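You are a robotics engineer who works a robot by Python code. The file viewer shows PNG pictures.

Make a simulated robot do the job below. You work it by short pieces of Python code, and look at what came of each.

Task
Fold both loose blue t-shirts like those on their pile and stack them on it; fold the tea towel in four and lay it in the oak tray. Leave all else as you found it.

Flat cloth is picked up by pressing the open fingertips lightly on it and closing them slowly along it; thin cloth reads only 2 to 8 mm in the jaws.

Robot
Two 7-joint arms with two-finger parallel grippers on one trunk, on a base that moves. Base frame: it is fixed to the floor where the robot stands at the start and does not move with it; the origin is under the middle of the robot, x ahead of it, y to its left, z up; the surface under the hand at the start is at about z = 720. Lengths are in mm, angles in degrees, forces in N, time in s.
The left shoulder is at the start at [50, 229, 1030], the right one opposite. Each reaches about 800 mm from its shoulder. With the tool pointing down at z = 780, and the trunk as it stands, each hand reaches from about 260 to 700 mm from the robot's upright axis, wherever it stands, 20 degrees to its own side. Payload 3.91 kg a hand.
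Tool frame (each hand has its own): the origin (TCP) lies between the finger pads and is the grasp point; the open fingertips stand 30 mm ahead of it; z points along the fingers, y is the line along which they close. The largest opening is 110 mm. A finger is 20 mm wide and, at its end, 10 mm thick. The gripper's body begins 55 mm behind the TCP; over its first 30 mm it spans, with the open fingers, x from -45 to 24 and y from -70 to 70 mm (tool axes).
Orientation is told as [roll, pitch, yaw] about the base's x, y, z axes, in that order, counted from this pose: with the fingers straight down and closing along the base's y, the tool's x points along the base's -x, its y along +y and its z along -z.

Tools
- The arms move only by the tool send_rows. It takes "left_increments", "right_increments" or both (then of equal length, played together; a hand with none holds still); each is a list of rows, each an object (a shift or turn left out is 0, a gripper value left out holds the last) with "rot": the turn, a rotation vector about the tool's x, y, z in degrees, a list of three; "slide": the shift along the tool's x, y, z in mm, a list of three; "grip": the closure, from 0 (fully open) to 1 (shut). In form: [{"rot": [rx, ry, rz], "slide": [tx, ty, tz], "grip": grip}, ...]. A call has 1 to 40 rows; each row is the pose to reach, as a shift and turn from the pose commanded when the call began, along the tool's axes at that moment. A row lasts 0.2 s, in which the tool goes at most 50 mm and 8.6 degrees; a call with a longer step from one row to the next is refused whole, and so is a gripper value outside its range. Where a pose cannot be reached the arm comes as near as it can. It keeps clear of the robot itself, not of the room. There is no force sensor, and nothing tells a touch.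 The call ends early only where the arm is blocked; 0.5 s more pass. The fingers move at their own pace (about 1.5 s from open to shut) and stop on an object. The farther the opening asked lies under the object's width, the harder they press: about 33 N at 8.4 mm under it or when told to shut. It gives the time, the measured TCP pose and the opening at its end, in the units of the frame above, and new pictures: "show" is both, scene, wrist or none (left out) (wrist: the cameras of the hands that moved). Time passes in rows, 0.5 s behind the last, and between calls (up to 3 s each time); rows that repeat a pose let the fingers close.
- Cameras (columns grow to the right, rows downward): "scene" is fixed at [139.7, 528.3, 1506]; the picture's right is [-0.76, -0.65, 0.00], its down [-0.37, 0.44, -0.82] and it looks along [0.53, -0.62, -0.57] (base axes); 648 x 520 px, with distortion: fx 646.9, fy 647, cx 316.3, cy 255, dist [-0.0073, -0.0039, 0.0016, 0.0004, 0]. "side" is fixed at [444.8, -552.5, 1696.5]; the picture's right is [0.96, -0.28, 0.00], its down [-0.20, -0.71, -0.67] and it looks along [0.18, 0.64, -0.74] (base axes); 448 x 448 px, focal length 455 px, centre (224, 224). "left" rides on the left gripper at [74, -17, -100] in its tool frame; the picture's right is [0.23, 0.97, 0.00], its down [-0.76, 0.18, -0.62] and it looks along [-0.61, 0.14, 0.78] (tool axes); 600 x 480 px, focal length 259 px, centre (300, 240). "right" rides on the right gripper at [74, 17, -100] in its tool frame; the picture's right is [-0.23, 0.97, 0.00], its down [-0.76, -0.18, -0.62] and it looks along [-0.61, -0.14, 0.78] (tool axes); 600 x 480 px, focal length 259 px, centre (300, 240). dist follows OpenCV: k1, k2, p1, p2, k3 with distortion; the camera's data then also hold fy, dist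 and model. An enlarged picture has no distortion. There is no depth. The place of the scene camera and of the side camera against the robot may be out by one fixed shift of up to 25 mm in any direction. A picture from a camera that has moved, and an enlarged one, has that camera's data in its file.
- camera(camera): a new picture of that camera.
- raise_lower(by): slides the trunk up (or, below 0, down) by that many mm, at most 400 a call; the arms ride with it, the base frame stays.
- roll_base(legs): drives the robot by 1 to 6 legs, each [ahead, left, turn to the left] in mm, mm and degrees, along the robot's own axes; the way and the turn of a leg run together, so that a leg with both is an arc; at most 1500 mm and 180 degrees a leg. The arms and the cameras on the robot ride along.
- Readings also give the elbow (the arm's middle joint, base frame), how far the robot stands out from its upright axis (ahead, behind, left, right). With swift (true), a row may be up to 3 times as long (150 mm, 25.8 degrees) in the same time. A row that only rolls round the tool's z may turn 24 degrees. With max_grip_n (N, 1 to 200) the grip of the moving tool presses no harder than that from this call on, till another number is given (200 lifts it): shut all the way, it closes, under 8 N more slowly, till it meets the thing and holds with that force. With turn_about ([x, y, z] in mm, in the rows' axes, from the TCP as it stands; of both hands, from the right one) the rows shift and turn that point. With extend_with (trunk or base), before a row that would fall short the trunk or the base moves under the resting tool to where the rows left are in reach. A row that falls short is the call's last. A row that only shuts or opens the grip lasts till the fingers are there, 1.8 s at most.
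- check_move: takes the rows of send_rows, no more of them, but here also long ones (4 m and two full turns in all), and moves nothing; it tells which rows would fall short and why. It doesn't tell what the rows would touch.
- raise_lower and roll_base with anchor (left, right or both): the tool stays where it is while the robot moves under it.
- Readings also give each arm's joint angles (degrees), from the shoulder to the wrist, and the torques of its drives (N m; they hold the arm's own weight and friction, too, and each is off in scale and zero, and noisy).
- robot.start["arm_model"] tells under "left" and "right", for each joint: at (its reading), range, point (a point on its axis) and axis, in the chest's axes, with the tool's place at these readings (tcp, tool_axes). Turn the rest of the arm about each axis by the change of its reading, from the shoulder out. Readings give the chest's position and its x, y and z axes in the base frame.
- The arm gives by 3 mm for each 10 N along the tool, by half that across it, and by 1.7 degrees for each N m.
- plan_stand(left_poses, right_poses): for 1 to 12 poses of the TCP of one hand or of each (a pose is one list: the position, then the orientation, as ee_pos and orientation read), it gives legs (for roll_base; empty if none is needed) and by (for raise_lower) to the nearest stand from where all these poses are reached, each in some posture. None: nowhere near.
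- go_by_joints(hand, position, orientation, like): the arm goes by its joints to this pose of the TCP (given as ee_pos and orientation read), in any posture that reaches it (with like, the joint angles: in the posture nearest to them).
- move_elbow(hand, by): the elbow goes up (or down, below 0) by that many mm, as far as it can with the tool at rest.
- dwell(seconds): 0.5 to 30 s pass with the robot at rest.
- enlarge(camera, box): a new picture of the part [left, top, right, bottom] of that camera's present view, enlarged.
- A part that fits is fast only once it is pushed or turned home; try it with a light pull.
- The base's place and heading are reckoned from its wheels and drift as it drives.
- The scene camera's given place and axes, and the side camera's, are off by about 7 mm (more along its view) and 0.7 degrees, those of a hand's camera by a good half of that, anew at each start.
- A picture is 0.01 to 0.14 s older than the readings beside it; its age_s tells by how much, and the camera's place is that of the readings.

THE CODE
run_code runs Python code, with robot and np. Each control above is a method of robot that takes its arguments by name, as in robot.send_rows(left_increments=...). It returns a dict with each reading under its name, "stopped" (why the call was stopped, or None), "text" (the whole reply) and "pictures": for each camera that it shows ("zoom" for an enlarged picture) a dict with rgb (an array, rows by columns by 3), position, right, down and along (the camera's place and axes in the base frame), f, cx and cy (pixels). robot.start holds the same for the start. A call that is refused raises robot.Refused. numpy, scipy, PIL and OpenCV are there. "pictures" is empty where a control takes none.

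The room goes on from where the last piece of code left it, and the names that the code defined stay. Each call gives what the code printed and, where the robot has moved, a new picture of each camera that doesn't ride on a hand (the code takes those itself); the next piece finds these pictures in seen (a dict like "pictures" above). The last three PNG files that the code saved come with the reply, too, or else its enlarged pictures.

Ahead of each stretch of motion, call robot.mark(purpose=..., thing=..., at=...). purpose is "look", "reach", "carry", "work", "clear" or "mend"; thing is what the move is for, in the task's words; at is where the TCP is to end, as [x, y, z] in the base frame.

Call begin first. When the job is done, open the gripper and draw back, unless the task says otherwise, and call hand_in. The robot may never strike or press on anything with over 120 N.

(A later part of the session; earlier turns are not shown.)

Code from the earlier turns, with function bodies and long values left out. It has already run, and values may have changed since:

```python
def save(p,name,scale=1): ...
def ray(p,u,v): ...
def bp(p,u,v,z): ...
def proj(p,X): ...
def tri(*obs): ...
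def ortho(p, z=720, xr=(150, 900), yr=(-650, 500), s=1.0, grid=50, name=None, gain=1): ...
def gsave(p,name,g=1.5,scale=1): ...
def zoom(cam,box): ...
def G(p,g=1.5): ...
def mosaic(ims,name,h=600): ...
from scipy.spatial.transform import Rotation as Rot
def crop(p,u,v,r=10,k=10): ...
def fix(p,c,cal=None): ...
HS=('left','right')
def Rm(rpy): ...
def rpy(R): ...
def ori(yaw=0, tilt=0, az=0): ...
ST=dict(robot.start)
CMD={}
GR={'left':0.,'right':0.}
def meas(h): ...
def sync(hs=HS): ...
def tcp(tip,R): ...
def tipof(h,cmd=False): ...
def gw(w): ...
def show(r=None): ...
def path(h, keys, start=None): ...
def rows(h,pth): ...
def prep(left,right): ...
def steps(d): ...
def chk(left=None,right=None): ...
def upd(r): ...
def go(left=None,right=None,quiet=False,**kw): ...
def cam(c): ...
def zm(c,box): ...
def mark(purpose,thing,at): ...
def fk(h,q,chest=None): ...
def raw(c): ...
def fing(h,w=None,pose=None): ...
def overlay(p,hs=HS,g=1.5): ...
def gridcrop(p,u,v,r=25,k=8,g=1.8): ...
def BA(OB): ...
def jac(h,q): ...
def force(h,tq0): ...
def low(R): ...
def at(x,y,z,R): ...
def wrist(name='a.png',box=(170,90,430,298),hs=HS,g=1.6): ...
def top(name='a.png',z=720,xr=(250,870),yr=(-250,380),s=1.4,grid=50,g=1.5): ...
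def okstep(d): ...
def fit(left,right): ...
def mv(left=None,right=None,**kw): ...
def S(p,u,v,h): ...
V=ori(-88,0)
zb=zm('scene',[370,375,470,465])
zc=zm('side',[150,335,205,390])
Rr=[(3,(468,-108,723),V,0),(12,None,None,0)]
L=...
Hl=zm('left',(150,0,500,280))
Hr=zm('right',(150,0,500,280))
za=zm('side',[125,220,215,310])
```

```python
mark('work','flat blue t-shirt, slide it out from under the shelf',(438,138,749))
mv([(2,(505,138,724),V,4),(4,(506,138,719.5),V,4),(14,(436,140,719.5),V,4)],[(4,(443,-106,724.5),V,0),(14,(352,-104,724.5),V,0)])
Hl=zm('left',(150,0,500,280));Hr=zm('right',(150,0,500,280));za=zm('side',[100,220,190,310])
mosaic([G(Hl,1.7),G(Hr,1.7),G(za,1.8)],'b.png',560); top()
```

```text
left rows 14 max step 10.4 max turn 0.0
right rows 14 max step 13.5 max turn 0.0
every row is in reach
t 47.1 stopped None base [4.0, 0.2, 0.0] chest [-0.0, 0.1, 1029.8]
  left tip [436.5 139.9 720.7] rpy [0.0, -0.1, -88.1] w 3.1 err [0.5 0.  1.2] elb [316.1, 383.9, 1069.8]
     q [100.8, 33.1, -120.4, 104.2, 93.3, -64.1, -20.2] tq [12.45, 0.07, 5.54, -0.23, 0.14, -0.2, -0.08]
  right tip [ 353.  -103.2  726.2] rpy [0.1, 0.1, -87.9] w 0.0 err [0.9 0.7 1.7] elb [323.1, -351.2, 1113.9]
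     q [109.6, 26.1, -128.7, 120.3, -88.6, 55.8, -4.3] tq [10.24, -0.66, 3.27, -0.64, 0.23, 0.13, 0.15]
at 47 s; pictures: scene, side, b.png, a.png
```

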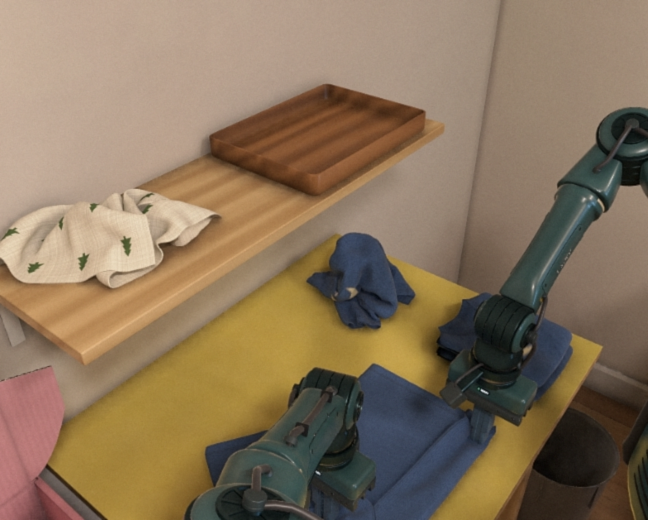

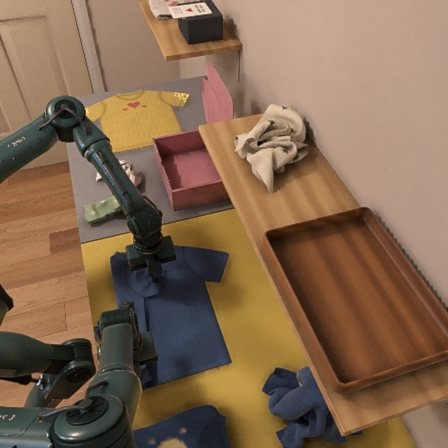

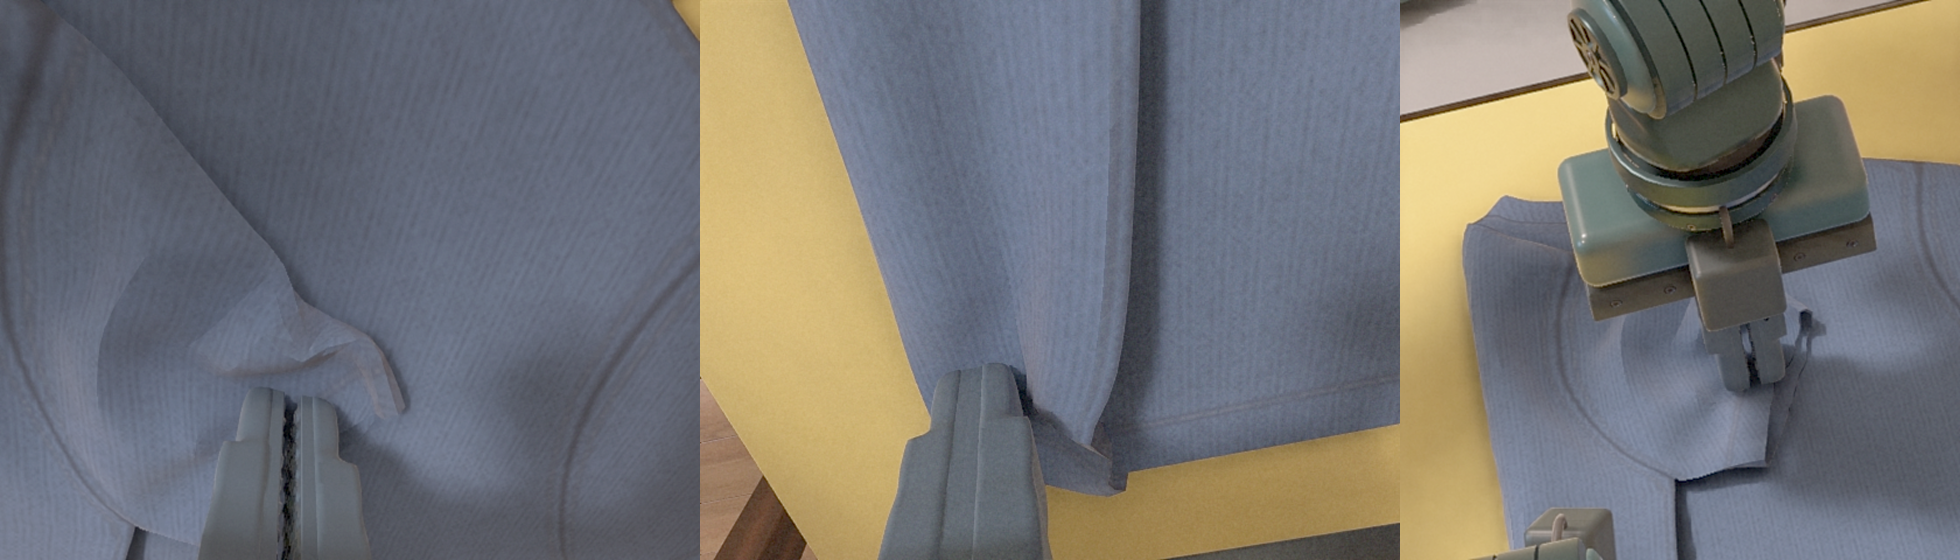

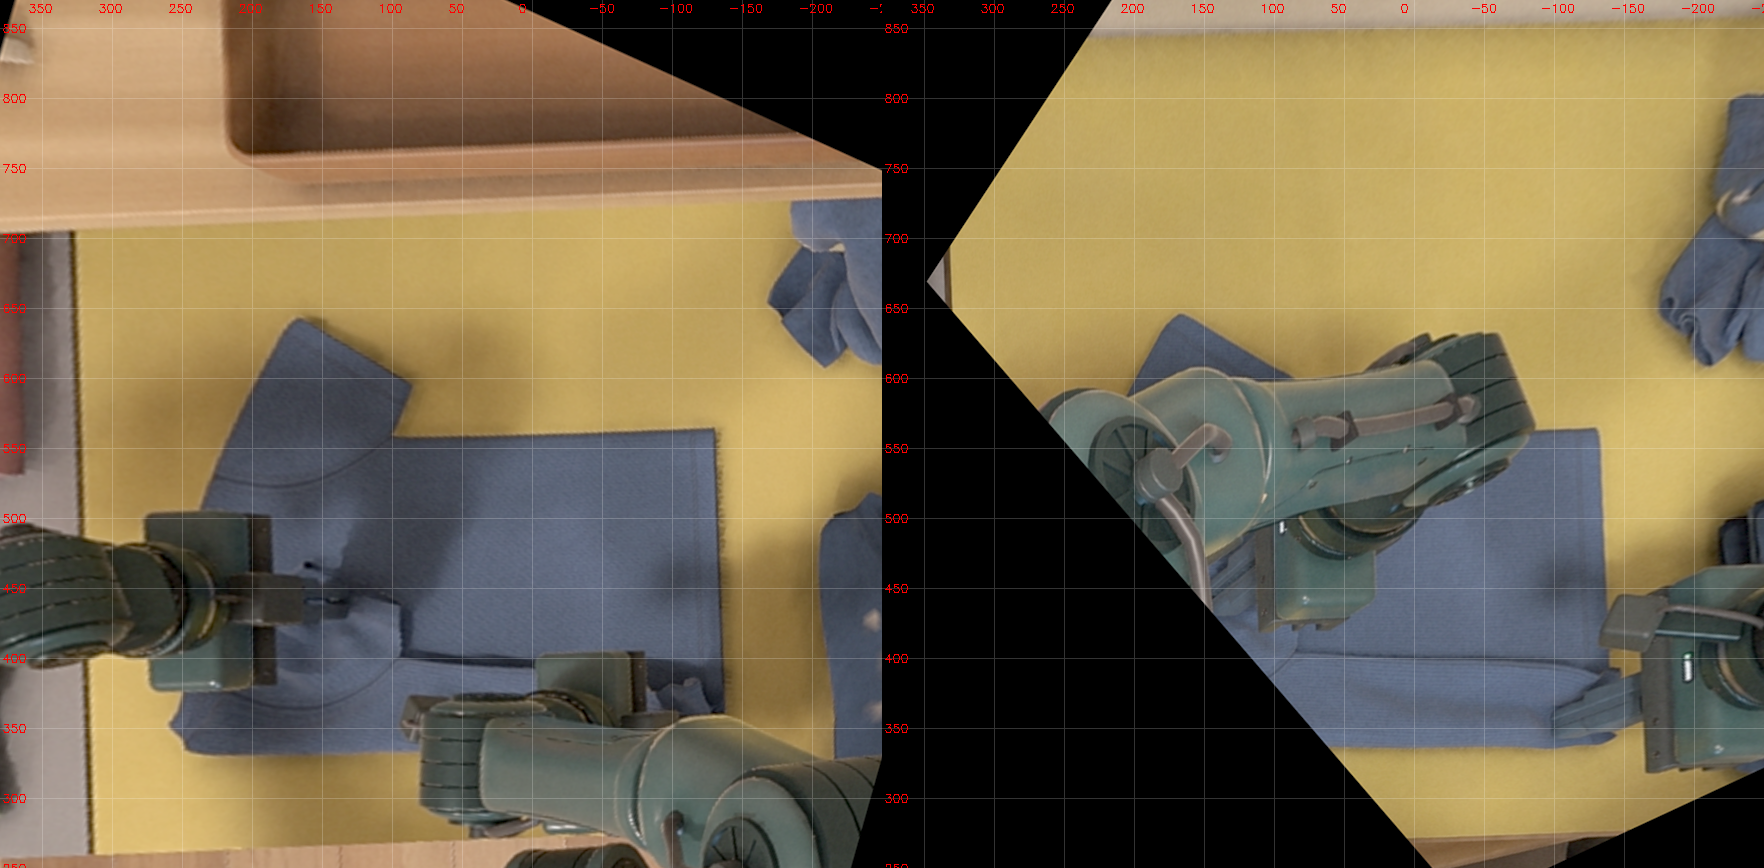

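```python
def touch(hs,want=1.3,step=1.5,n=5):
    for k in range(n):
        kw={}
        for h in hs:
            e=(tipof(h)-tipof(h,True))[2]
            if e<want: kw[h]=[(1,tipof(h,True)-[0,0,step+max(0,want-e-0.8)],None,None)]
        if not kw: break
        go(quiet=True,**kw)
    for h in hs: print('touch',h,tipof(h).round(1),'defl',(tipof(h)-tipof(h,True)).round(1))
mark('reach','flat blue t-shirt, far cuff and far hem corner',(617,143,748))
RL=ori(-120.5,-2.5,-30.5); RR=ori(-88,-2.5,2)
L=[(3,(440,140,755),V,10),(8,(560,142,768),ori(-110,12),30),(12,(616.5,143.5,738),RL,30)]
Rr=[(3,(358,-104,758),V,6),(8,(490,-110,770),V,30),(12,(553,-112,740),RR,30)]
mv(L,Rr)
Pl,Pr=cam('left'),cam('right')
a=ortho(Pl,z=720,xr=(540,680),yr=(70,230),s=5,grid=20,gain=1.5);b=ortho(Pr,z=723,xr=(480,620),yr=(-180,-20),s=5,grid=20,gain=1.5)
mosaic([a,b],'a.png',700)
```

```text
left rows 12 max step 29.4 max turn 5.8
right rows 12 max step 33.7 max turn 0.7
every row is in reach
t 50.0 stopped None base [4.0, 0.2, 0.0] chest [0.2, 0.1, 1029.9]
  left tip [616.4 143.9 737.9] rpy [-2.6, -0.2, -120.4] w 29.6 err [-0.   0.5 -0.1] elb [358.9, 263.1, 1020.1]
     q [89.5, 9.8, -109.8, 40.1, 105.3, -79.5, -91.8] tq [20.01, 0.63, 4.7, -1.76, -0.2, 0.07, -0.08]
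  right tip [ 553.  -111.6  740.4] rpy [-2.5, 0.0, -87.8] w 30.4 err [-0.   0.5  0.4] elb [351.0, -297.8, 1064.1]
     q [98.3, 16.0, -119.8, 67.0, -69.0, 70.4, -47.6] tq [16.47, 0.15, 4.45, -2.32, -0.05, -0.01, 0.17]
at 50 s; pictures: scene, side, a.png
```

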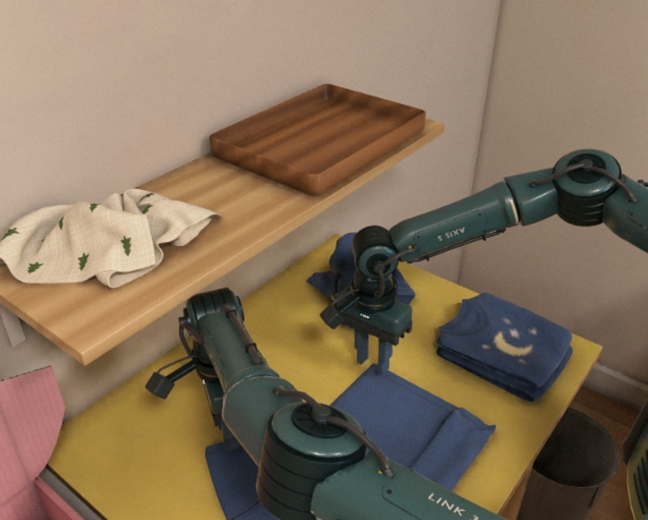

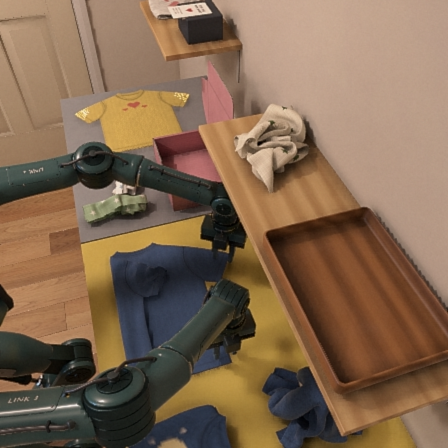

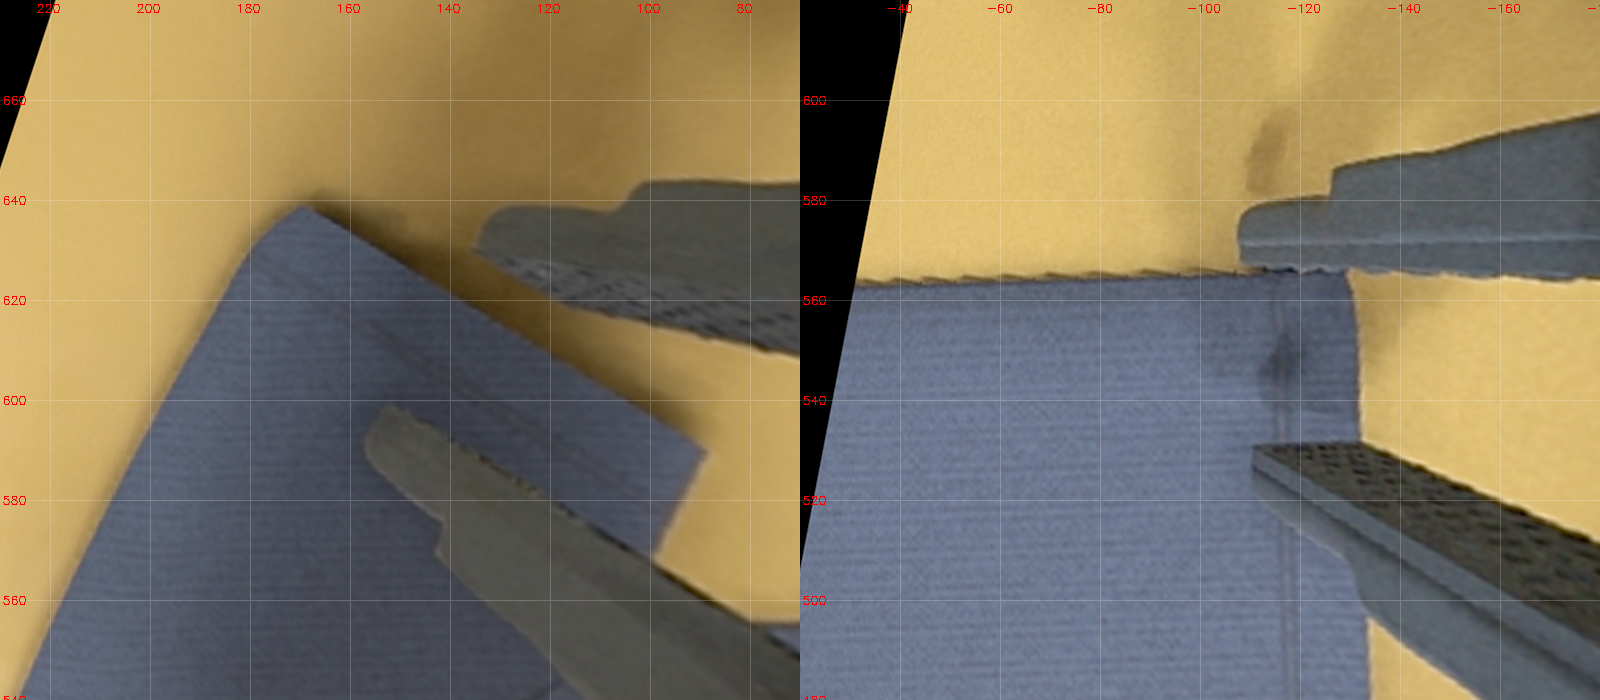

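```python
def pinch(d,n=8,wend=3.0):
    # d: hand -> horizontal unit vector toward the finger that stays put (None: both move)
    kw={}
    for h,v in d.items():
        p,R=CMD[h]; w0=110*(1-GR[h]); out=[]
        for i in range(1,n+4):
            w=w0*max(0,1-i/n); ws=max(w0*max(0,1-(i-0.3)/n),wend)
            sh=np.zeros(3) if v is None else np.array([v[0],v[1],0.])*(w0-ws)/2
            sh=R[:,1]*(R[:,1]@sh)
            out.append((p+sh,R,gw(w)))
        kw[h]=out
    return go(**kw)
mv([(4,(614,145,718),RL,30)],[(4,(555,-112,720.5),RR,30)],quiet=True)
touch(HS)
pinch({'left':(-0.86,0.51),'right':(-1,-0.03)})
wrist('a.png'); top('b.png')
```

```text
left rows 4 max step 6.9 max turn 0.0
right rows 4 max step 6.7 max turn 0.0
every row is in reach
touch left [613.6 145.4 716. ] defl [-0.4  0.4  1.4]
touch right [ 555.2 -112.1  723.1] defl [ 0.2 -0.1  2.6]
t 54.4 stopped None base [4.0, 0.2, 0.0] chest [-0.3, -0.1, 1030.6]
  left tip [602.7 151.9 716.6] rpy [-2.5, 0.1, -120.3] w 3.9 err [0.3 0.  1.4] elb [355.9, 281.9, 1019.0]
     q [89.3, 13.3, -112.7, 47.3, 105.5, -75.4, -88.5] tq [17.1, 0.32, 4.83, -1.94, -0.15, -0.14, -0.12]
  right tip [ 542.7 -111.7  723.7] rpy [-2.3, -0.1, -87.9] w 2.9 err [1.1 0.8 2.6] elb [350.8, -302.2, 1059.0]
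     q [97.3, 16.8, -120.6, 70.0, -70.7, 67.9, -45.3] tq [13.44, -0.21, 3.57, -1.79, 0.07, 0.26, 0.12]
at 54 s; pictures: scene, side, a.png, b.png
```

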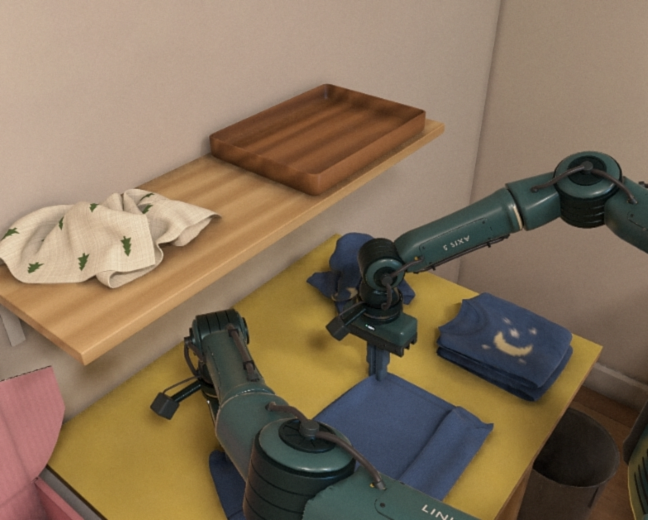

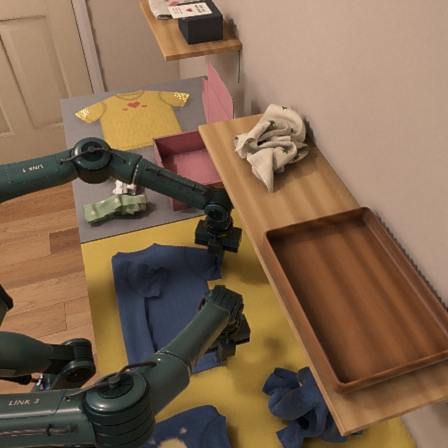

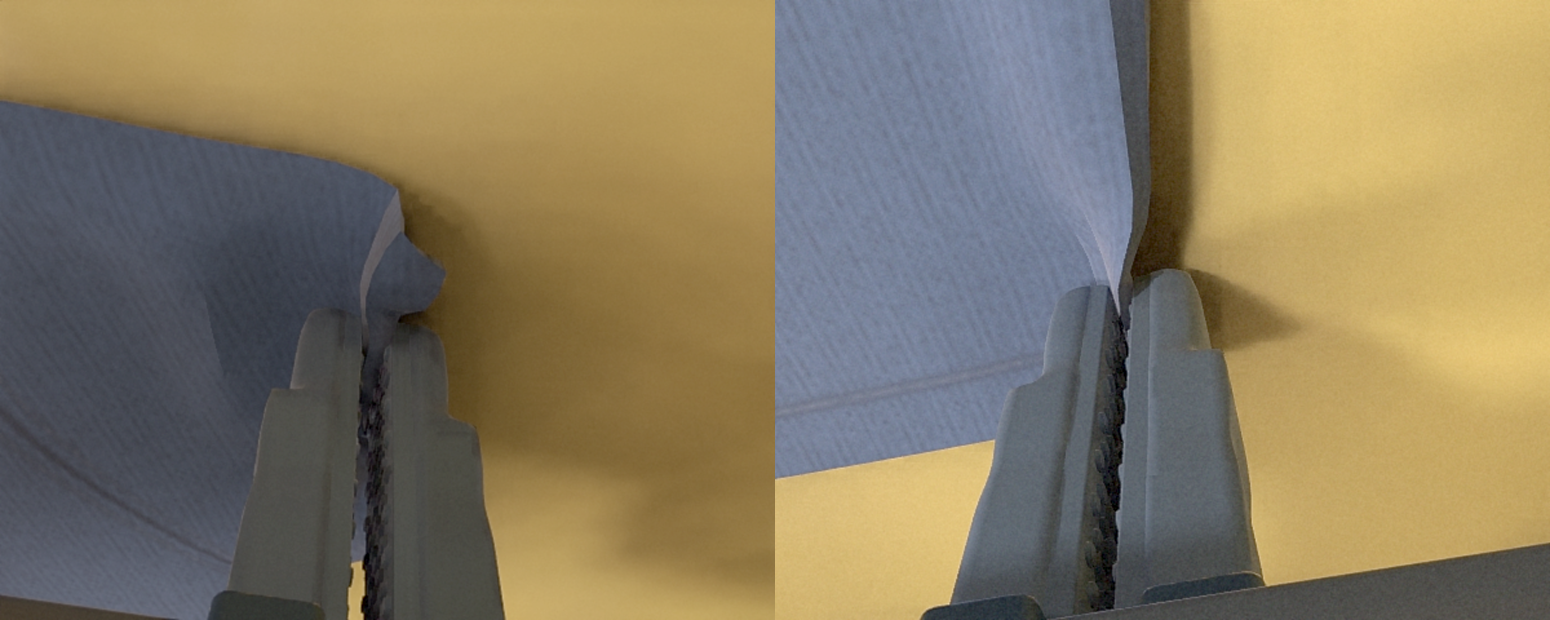

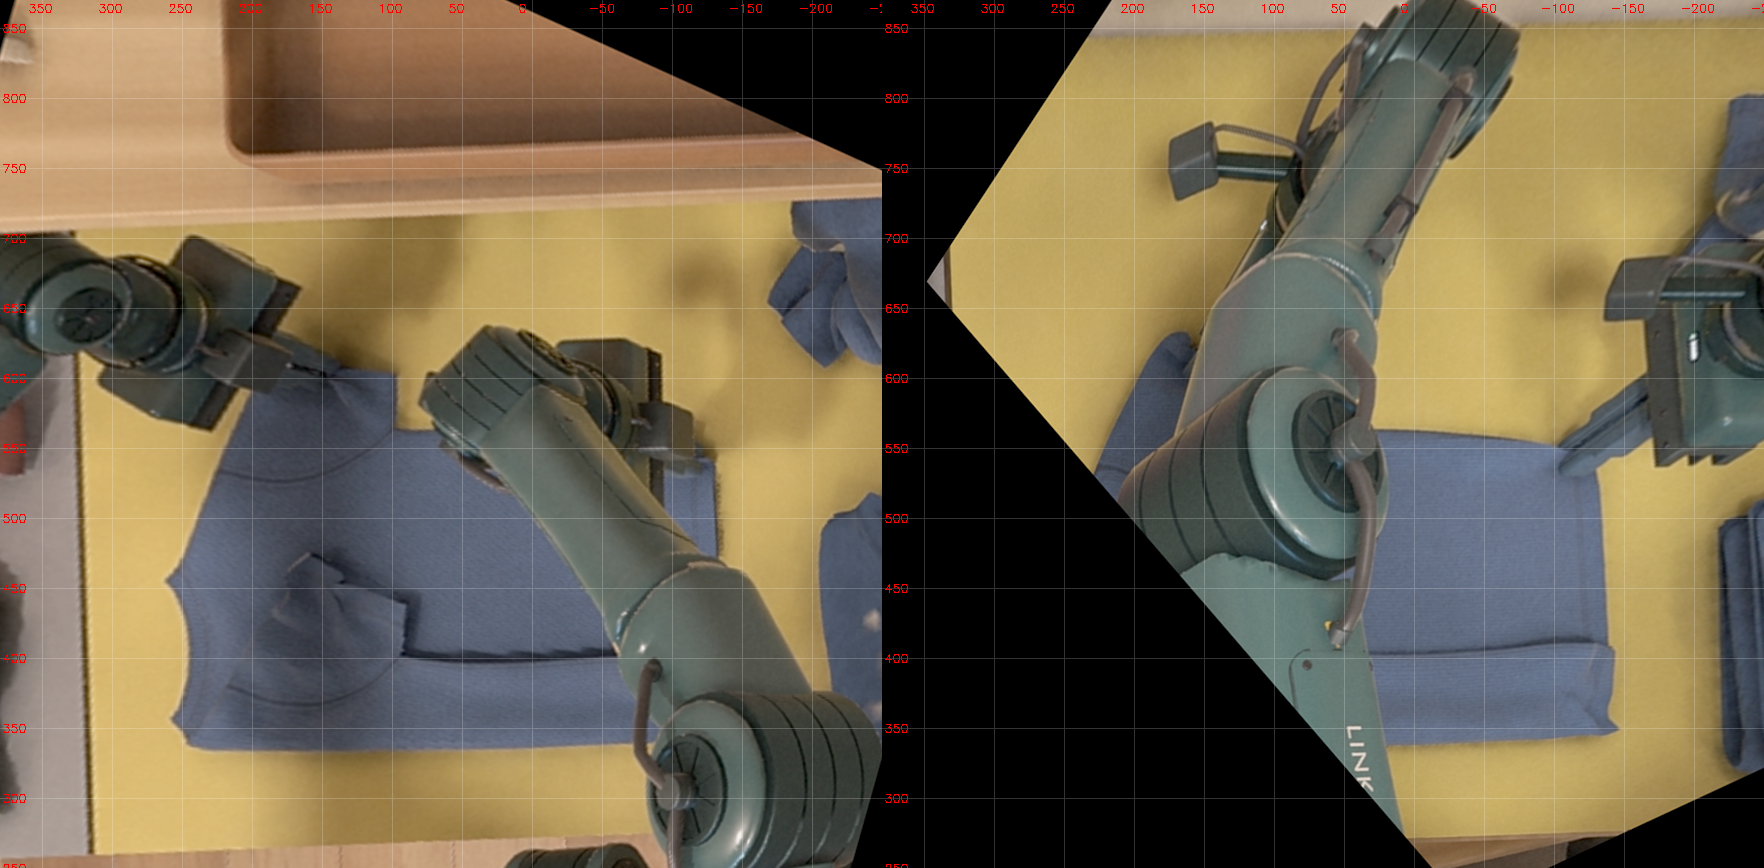

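```python
mark('work','flat blue t-shirt, fold far side in',(400,150,770))
L=[(2,(596,152,732),ori(-118,2),0),(5,(565,152,772),ori(-105,10),0),(9,(497,152,805),ori(-88,15),0),(13,(440,151,785),ori(-72,22),0),(16,(410,150,745),ori(-62,28),0)]
Rr=[(2,(540,-112,729),ori(-88,0),0),(5,(528,-112,744),ori(-88,8),0),(9,(505,-112,754),ori(-88,18),0),(13,(488,-113,749),ori(-88,28),0),(16,(477,-113,740),ori(-88,35),0)]
mv(L,Rr)
wrist('a.png',box=(100,20,500,340)); top('b.png')
```

```text
left rows 16 max step 22.2 max turn 5.3
right rows 16 max step 8.0 max turn 2.8
every row is in reach
t 58.1 stopped None base [4.0, 0.2, 0.0] chest [0.0, 0.1, 1030.0]
  left tip [410.3 150.  744.3] rpy [25.2, -12.7, -64.7] w 3.6 err [ 0.3 -0.1 -0.7] elb [293.1, 418.0, 1073.1]
     q [102.7, 40.6, -124.7, 132.2, 48.6, -68.0, 41.9] tq [11.21, -0.02, 6.39, 0.01, -0.69, -0.03, -0.04]
  right tip [ 477.1 -112.4  740.5] rpy [35.1, -1.0, -88.2] w 2.6 err [0.  0.5 0.4] elb [324.9, -363.9, 1084.9]
     q [103.8, 28.6, -127.9, 119.9, -135.2, 62.7, 17.4] tq [12.49, -0.89, 5.14, -0.64, -0.42, 0.36, 0.16]
at 58 s; pictures: scene, side, a.png, b.png
```

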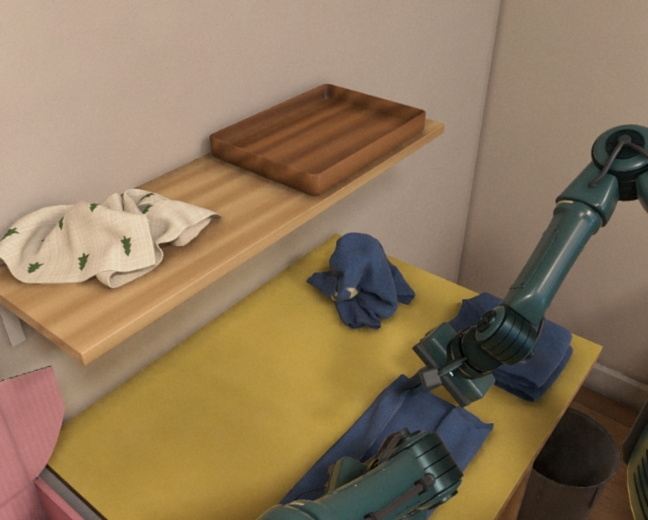

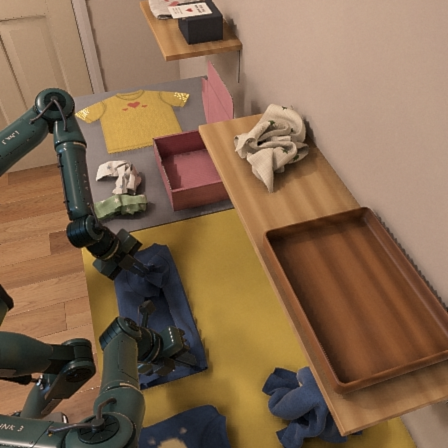

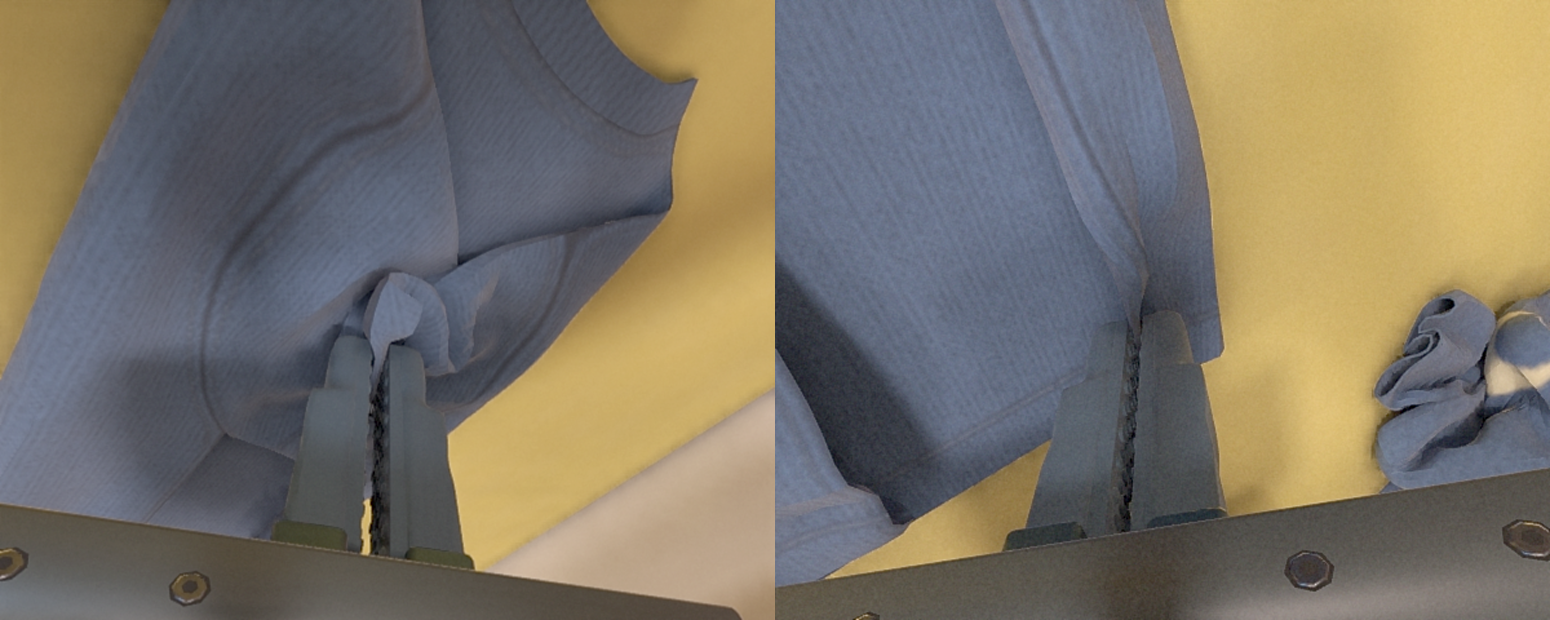

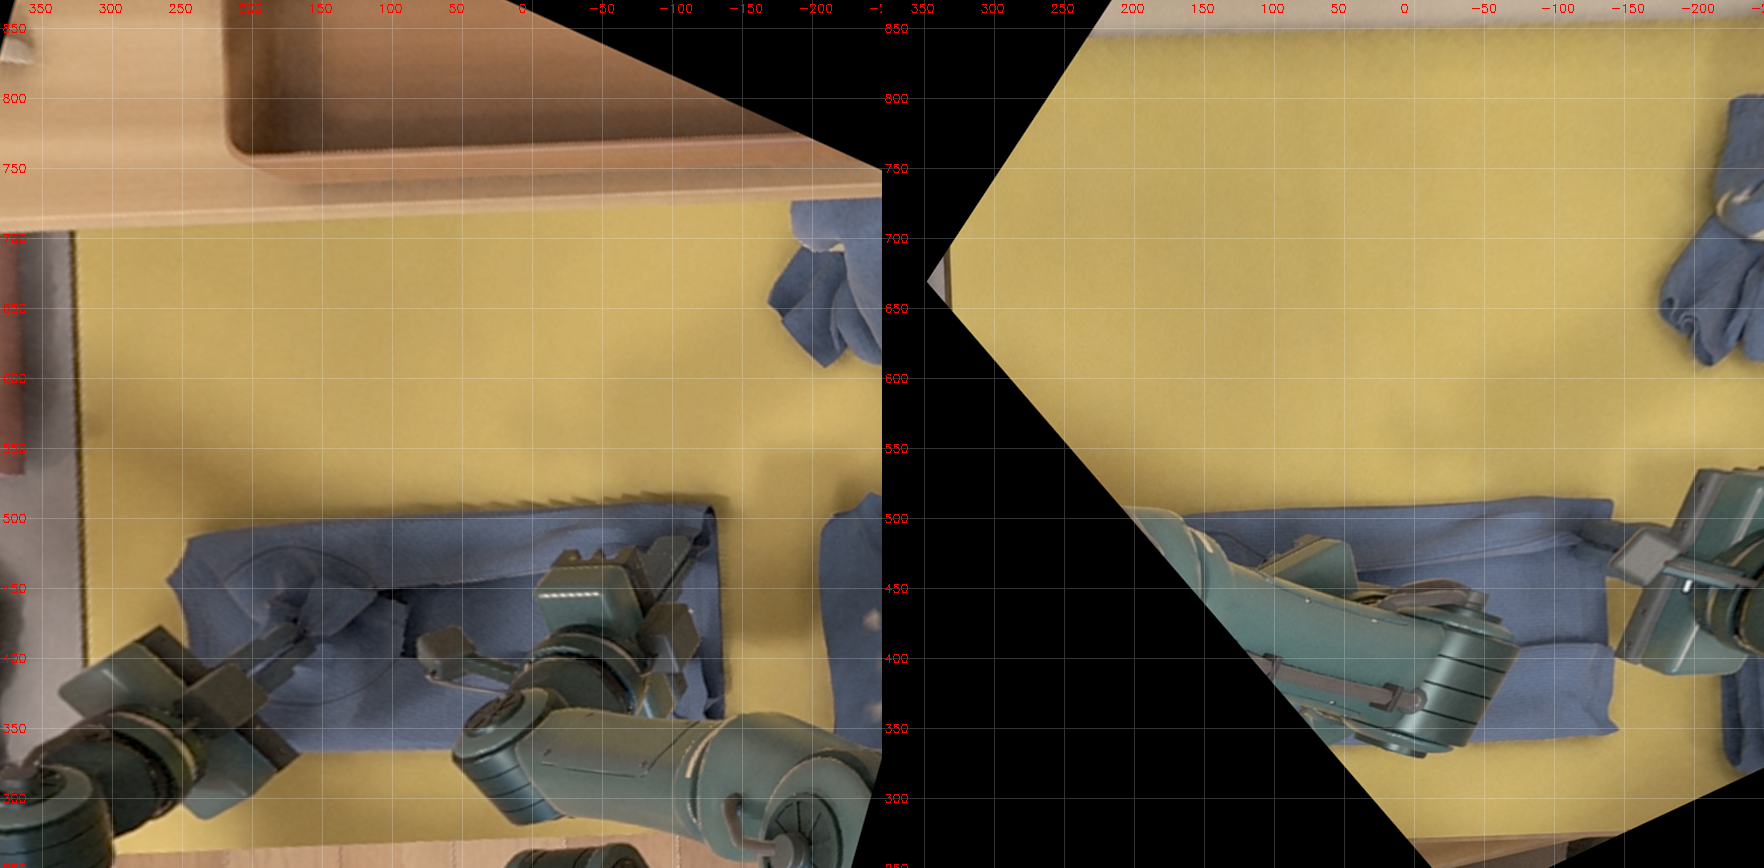

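```python
mark('clear','flat blue t-shirt, far flap',(430,200,830))
L=[(2,(405,150,739),ori(-62,30),0),(4,(400,149,738),ori(-62,30),16),(6,(385,146,742),ori(-60,28),22),(10,(400,170,790),ori(-42,12),36),(16,(472,236,790),ori(2,-10),40)]
Rr=[(2,(468,-113,736),ori(-88,36),0),(4,(463,-113,734),ori(-88,36),14),(6,(447,-113,738),ori(-86,34),18),(10,(415,-100,790),ori(-58,28),30),(16,(375,-40,830),ori(-18,25),42)]
mv(L,Rr)
top('b.png',xr=(250,620),s=1.5)
```

```text
left rows 17 max step 20.2 max turn 8.1
right rows 17 max step 18.8 max turn 8.0
every row is in reach
t 62.2 stopped None base [4.0, 0.2, 0.0] chest [0.0, 0.1, 1030.0]
  left tip [472.  236.2 790.2] rpy [0.5, 10.1, 1.9] w 39.8 err [0.1 0.1 0.2] elb [287.1, 423.0, 1081.0]
     q [104.1, 42.0, -114.9, 89.6, 107.8, -82.5, 44.4] tq [15.56, -0.59, 7.55, -1.12, 0.01, -0.03, -0.14]
  right tip [375.2 -39.5 830.1] rpy [8.3, -23.9, -19.8] w 41.9 err [0.1 0.5 0. ] elb [308.1, -292.1, 1190.0]
     q [123.7, 14.9, -119.0, 128.9, -100.8, 64.1, -47.6] tq [10.1, 0.46, 4.05, -2.36, -0.42, 0.3, 0.17]
at 62 s; pictures: scene, side, b.png
```

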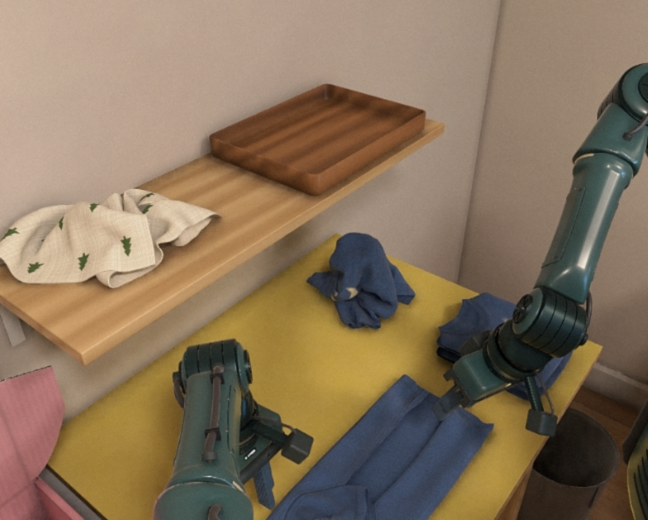

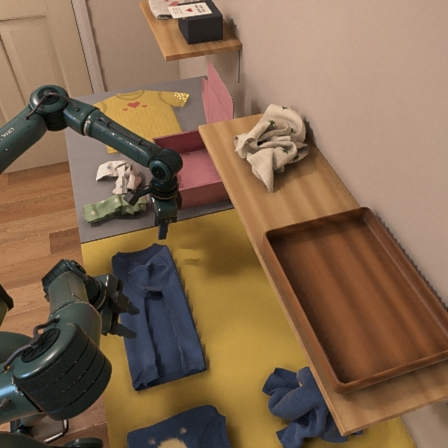

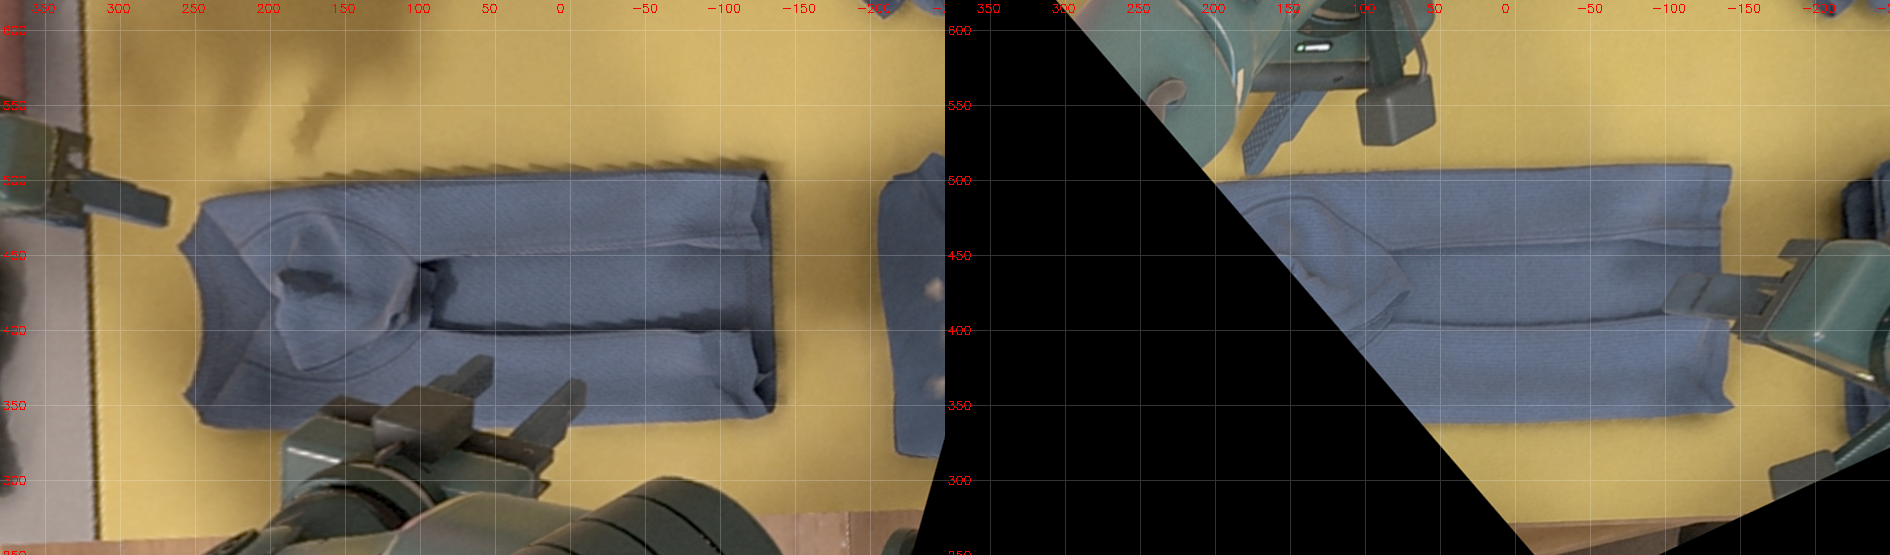

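```python
za=zm('side',[100,235,215,395])
mark('reach','blue t-shirt, both shoulders',(356,240,748))
RL=ori(2,-10); RR=ori(2,25)
mv([(6,(472,236,775),RL,40),(14,(471,236,745),RL,40)],[(8,(357,170,795),ori(0,25),42),(14,(357,240,750),RR,42)])
Pl,Pr=cam('left'),cam('right')
a=ortho(Pl,z=720,xr=(420,540),yr=(160,300),s=5,grid=20,gain=1.6);b=ortho(Pr,z=723,xr=(300,420),yr=(160,300),s=5,grid=20,gain=1.6)
mosaic([a,b,G(za,1.7)],'a.png',650)
```

```text
left rows 14 max step 5.0 max turn 0.0
right rows 14 max step 36.4 max turn 2.7
right hand would fall short: row 11, 12, 13, 14 (row 11: joint 2 at its end (1 is at the shoulder); short by 10.0 mm and 0.0 degrees; no clear posture reaches the last pose from here; it does with the base 71.0 mm ahead and 71.0 to the left; it does with the tool turned by [9.0, 11.0, 4.0] degrees about the base axes; with extend_with the robot looks for a place from which the rows are in reach)
Traceback (most recent call last):
  File "code31", line 5, in <module>
    mv([(6,(472,236,775),RL,40),(14,(471,236,745),RL,40)],[(8,(357,170,795),ori(0,25),42),(14,(357,240,750),RR,42)])
    ~~^^^^^^^^^^^^^^^^^^^^^^^^^^^^^^^^^^^^^^^^^^^^^^^^^^^^^^^^^^^^^^^^^^^^^^^^^^^^^^^^^^^^^^^^^^^^^^^^^^^^^^^^^^^^^^
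  File "code21", line 17, in mv
    if 'every row' not in r['text']: raise RuntimeError('not in reach')
                                     ^^^^^^^^^^^^^^^^^^^^^^^^^^^^^^^^^^
RuntimeError: not in reach
at 62 s; pictures: scene, side, 145_zoom.png
```

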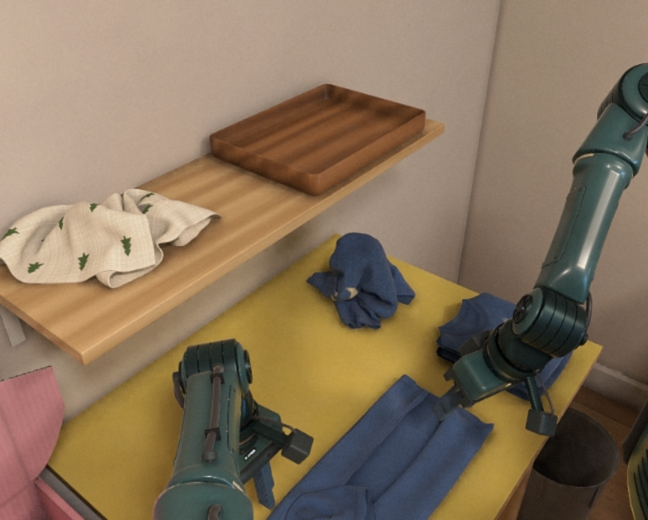

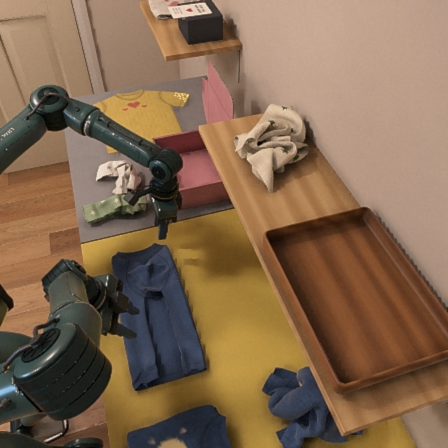

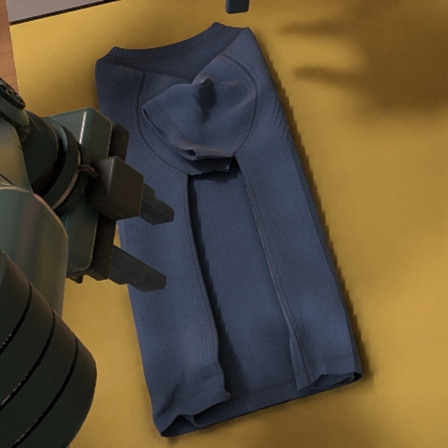

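```python
def roll(legs,**kw):
    r=robot.roll_base(legs=legs,**kw); upd(r); sync(); show(); print('stands out',r.get('stands out')); return r
mark('reach','blue t-shirt, both shoulders',(345,240,777))
roll([[0,75,0]],anchor='left')
mv([(6,(472,236,775),RL,40),(13,(471,236,745),RL,40)],[(7,(357,185,795),ori(0,25),42),(13,(357,240,750),RR,42)])
Pl,Pr=cam('left'),cam('right')
a=ortho(Pl,z=720,xr=(420,540),yr=(160,300),s=5,grid=20,gain=1.6);b=ortho(Pr,z=723,xr=(300,420),yr=(160,300),s=5,grid=20,gain=1.6)
mosaic([a,b],'a.png',650)
```

```text
t 64.4 stopped None base [2.0, 77.2, -0.0] chest [-0.1, 75.0, 1028.6]
  left tip [472.7 235.9 790.2] rpy [0.5, 10.0, 1.9] w 39.8 err [0. 0. 0.] elb [318.0, 452.9, 1083.1]
     q [103.2, 32.0, -113.3, 88.1, 110.0, -80.9, 52.3] tq [15.56, -0.49, 7.52, -1.61, 0.09, -0.12, -0.13]
  right tip [375.3  35.2 829.9] rpy [8.3, -23.9, -19.8] w 41.9 err [0. 0. 0.] elb [307.9, -217.0, 1190.1]
     q [123.8, 15.0, -118.9, 129.0, -100.6, 64.2, -47.7] tq [10.16, 1.04, 3.9, -2.43, -0.39, 0.17, 0.15]
stands out [560.0, 300.0, 450.0, 360.0]
left rows 13 max step 5.7 max turn 0.0
right rows 13 max step 29.7 max turn 3.1
every row is in reach
t 67.4 stopped None base [2.0, 77.4, -0.0] chest [0.4, 75.2, 1027.4]
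  left tip [471.2 236.  744.5] rpy [0.5, 10.0, 1.9] w 39.8 err [ 0.2 -0.1 -0.5] elb [323.0, 449.9, 1060.0]
     q [98.5, 31.2, -114.8, 87.3, 106.8, -76.6, 52.4] tq [16.37, 0.26, 7.72, -0.95, 0.2, -0.21, -0.07]
  right tip [356.5 240.3 749.7] rpy [-1.0, -24.8, 2.1] w 41.9 err [-0.4  0.4 -0.3] elb [334.0, -30.9, 1058.0]
     q [97.5, -19.9, -109.2, 91.2, -106.9, 77.8, -66.3] tq [10.94, 1.28, 5.68, -1.29, -0.37, 0.3, 0.1]
at 67 s; pictures: scene, side, a.png
```

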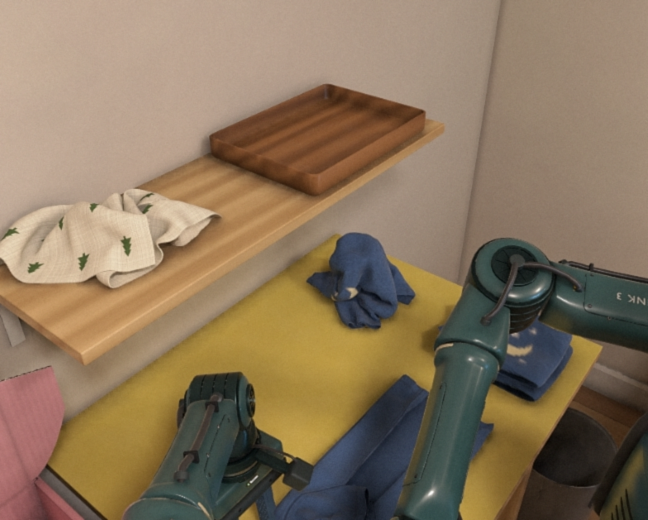

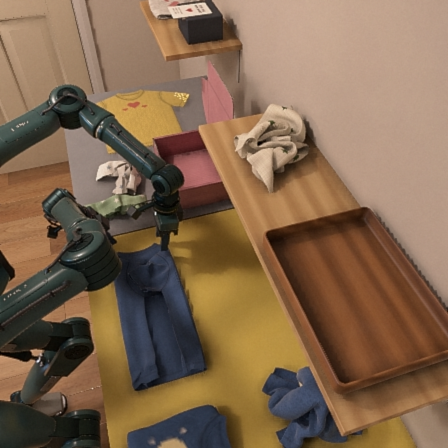

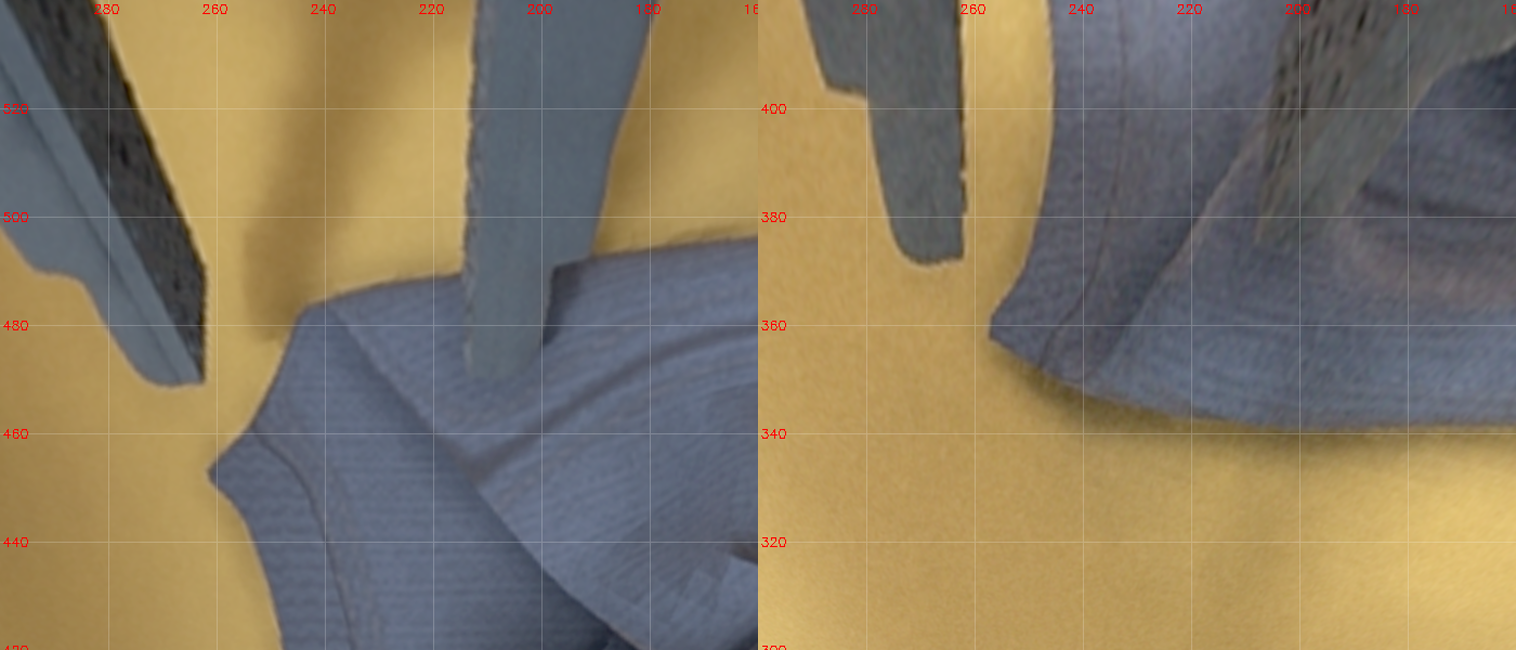

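```python
def lean(R,t,az):
    a=np.radians(az); return Rot.from_rotvec(np.array([np.sin(a),-np.cos(a),0])*np.radians(t)).as_matrix()@R
RL=lean(ori(2,-10),3,-90); RR=lean(ori(2,25),2,-90)
mv([(5,at(469,232.5,719,RL),RL,37)],[(5,at(358,239.5,721.5,RR),RR,41)],quiet=True)
touch(HS)
pinch({'left':(0,-1),'right':(0,-1)},wend=6)
wrist('a.png')
```

```text
left rows 5 max step 7.3 max turn 0.7
right rows 5 max step 7.3 max turn 0.5
every row is in reach
touch left [469.1 232.4 719.9] defl [ 0.1 -0.1  2.3]
touch right [358.  239.8 727.5] defl [0.  0.3 2. ]
t 77.2 stopped None base [2.0, 77.4, -0.0] chest [-0.2, 75.1, 1029.0]
  left tip [469.7 217.8 720.5] rpy [-2.6, 9.9, 1.2] w 5.5 err [0.1 0.7 2.2] elb [327.0, 445.0, 1043.0]
     q [94.6, 30.3, -113.8, 86.3, 105.8, -72.7, 52.2] tq [13.71, -0.49, 6.41, -0.69, 0.09, 0.33, -0.13]
  right tip [358.4 223.2 728.2] rpy [-3.0, -25.2, 2.9] w 5.2 err [-0.3  1.1  1.8] elb [339.0, -40.0, 1035.9]
     q [92.7, -18.0, -110.5, 92.3, -111.6, 80.2, -66.3] tq [9.28, 0.29, 3.9, -0.79, 0.12, 0.3, 0.11]
at 77 s; pictures: scene, side, a.png
```

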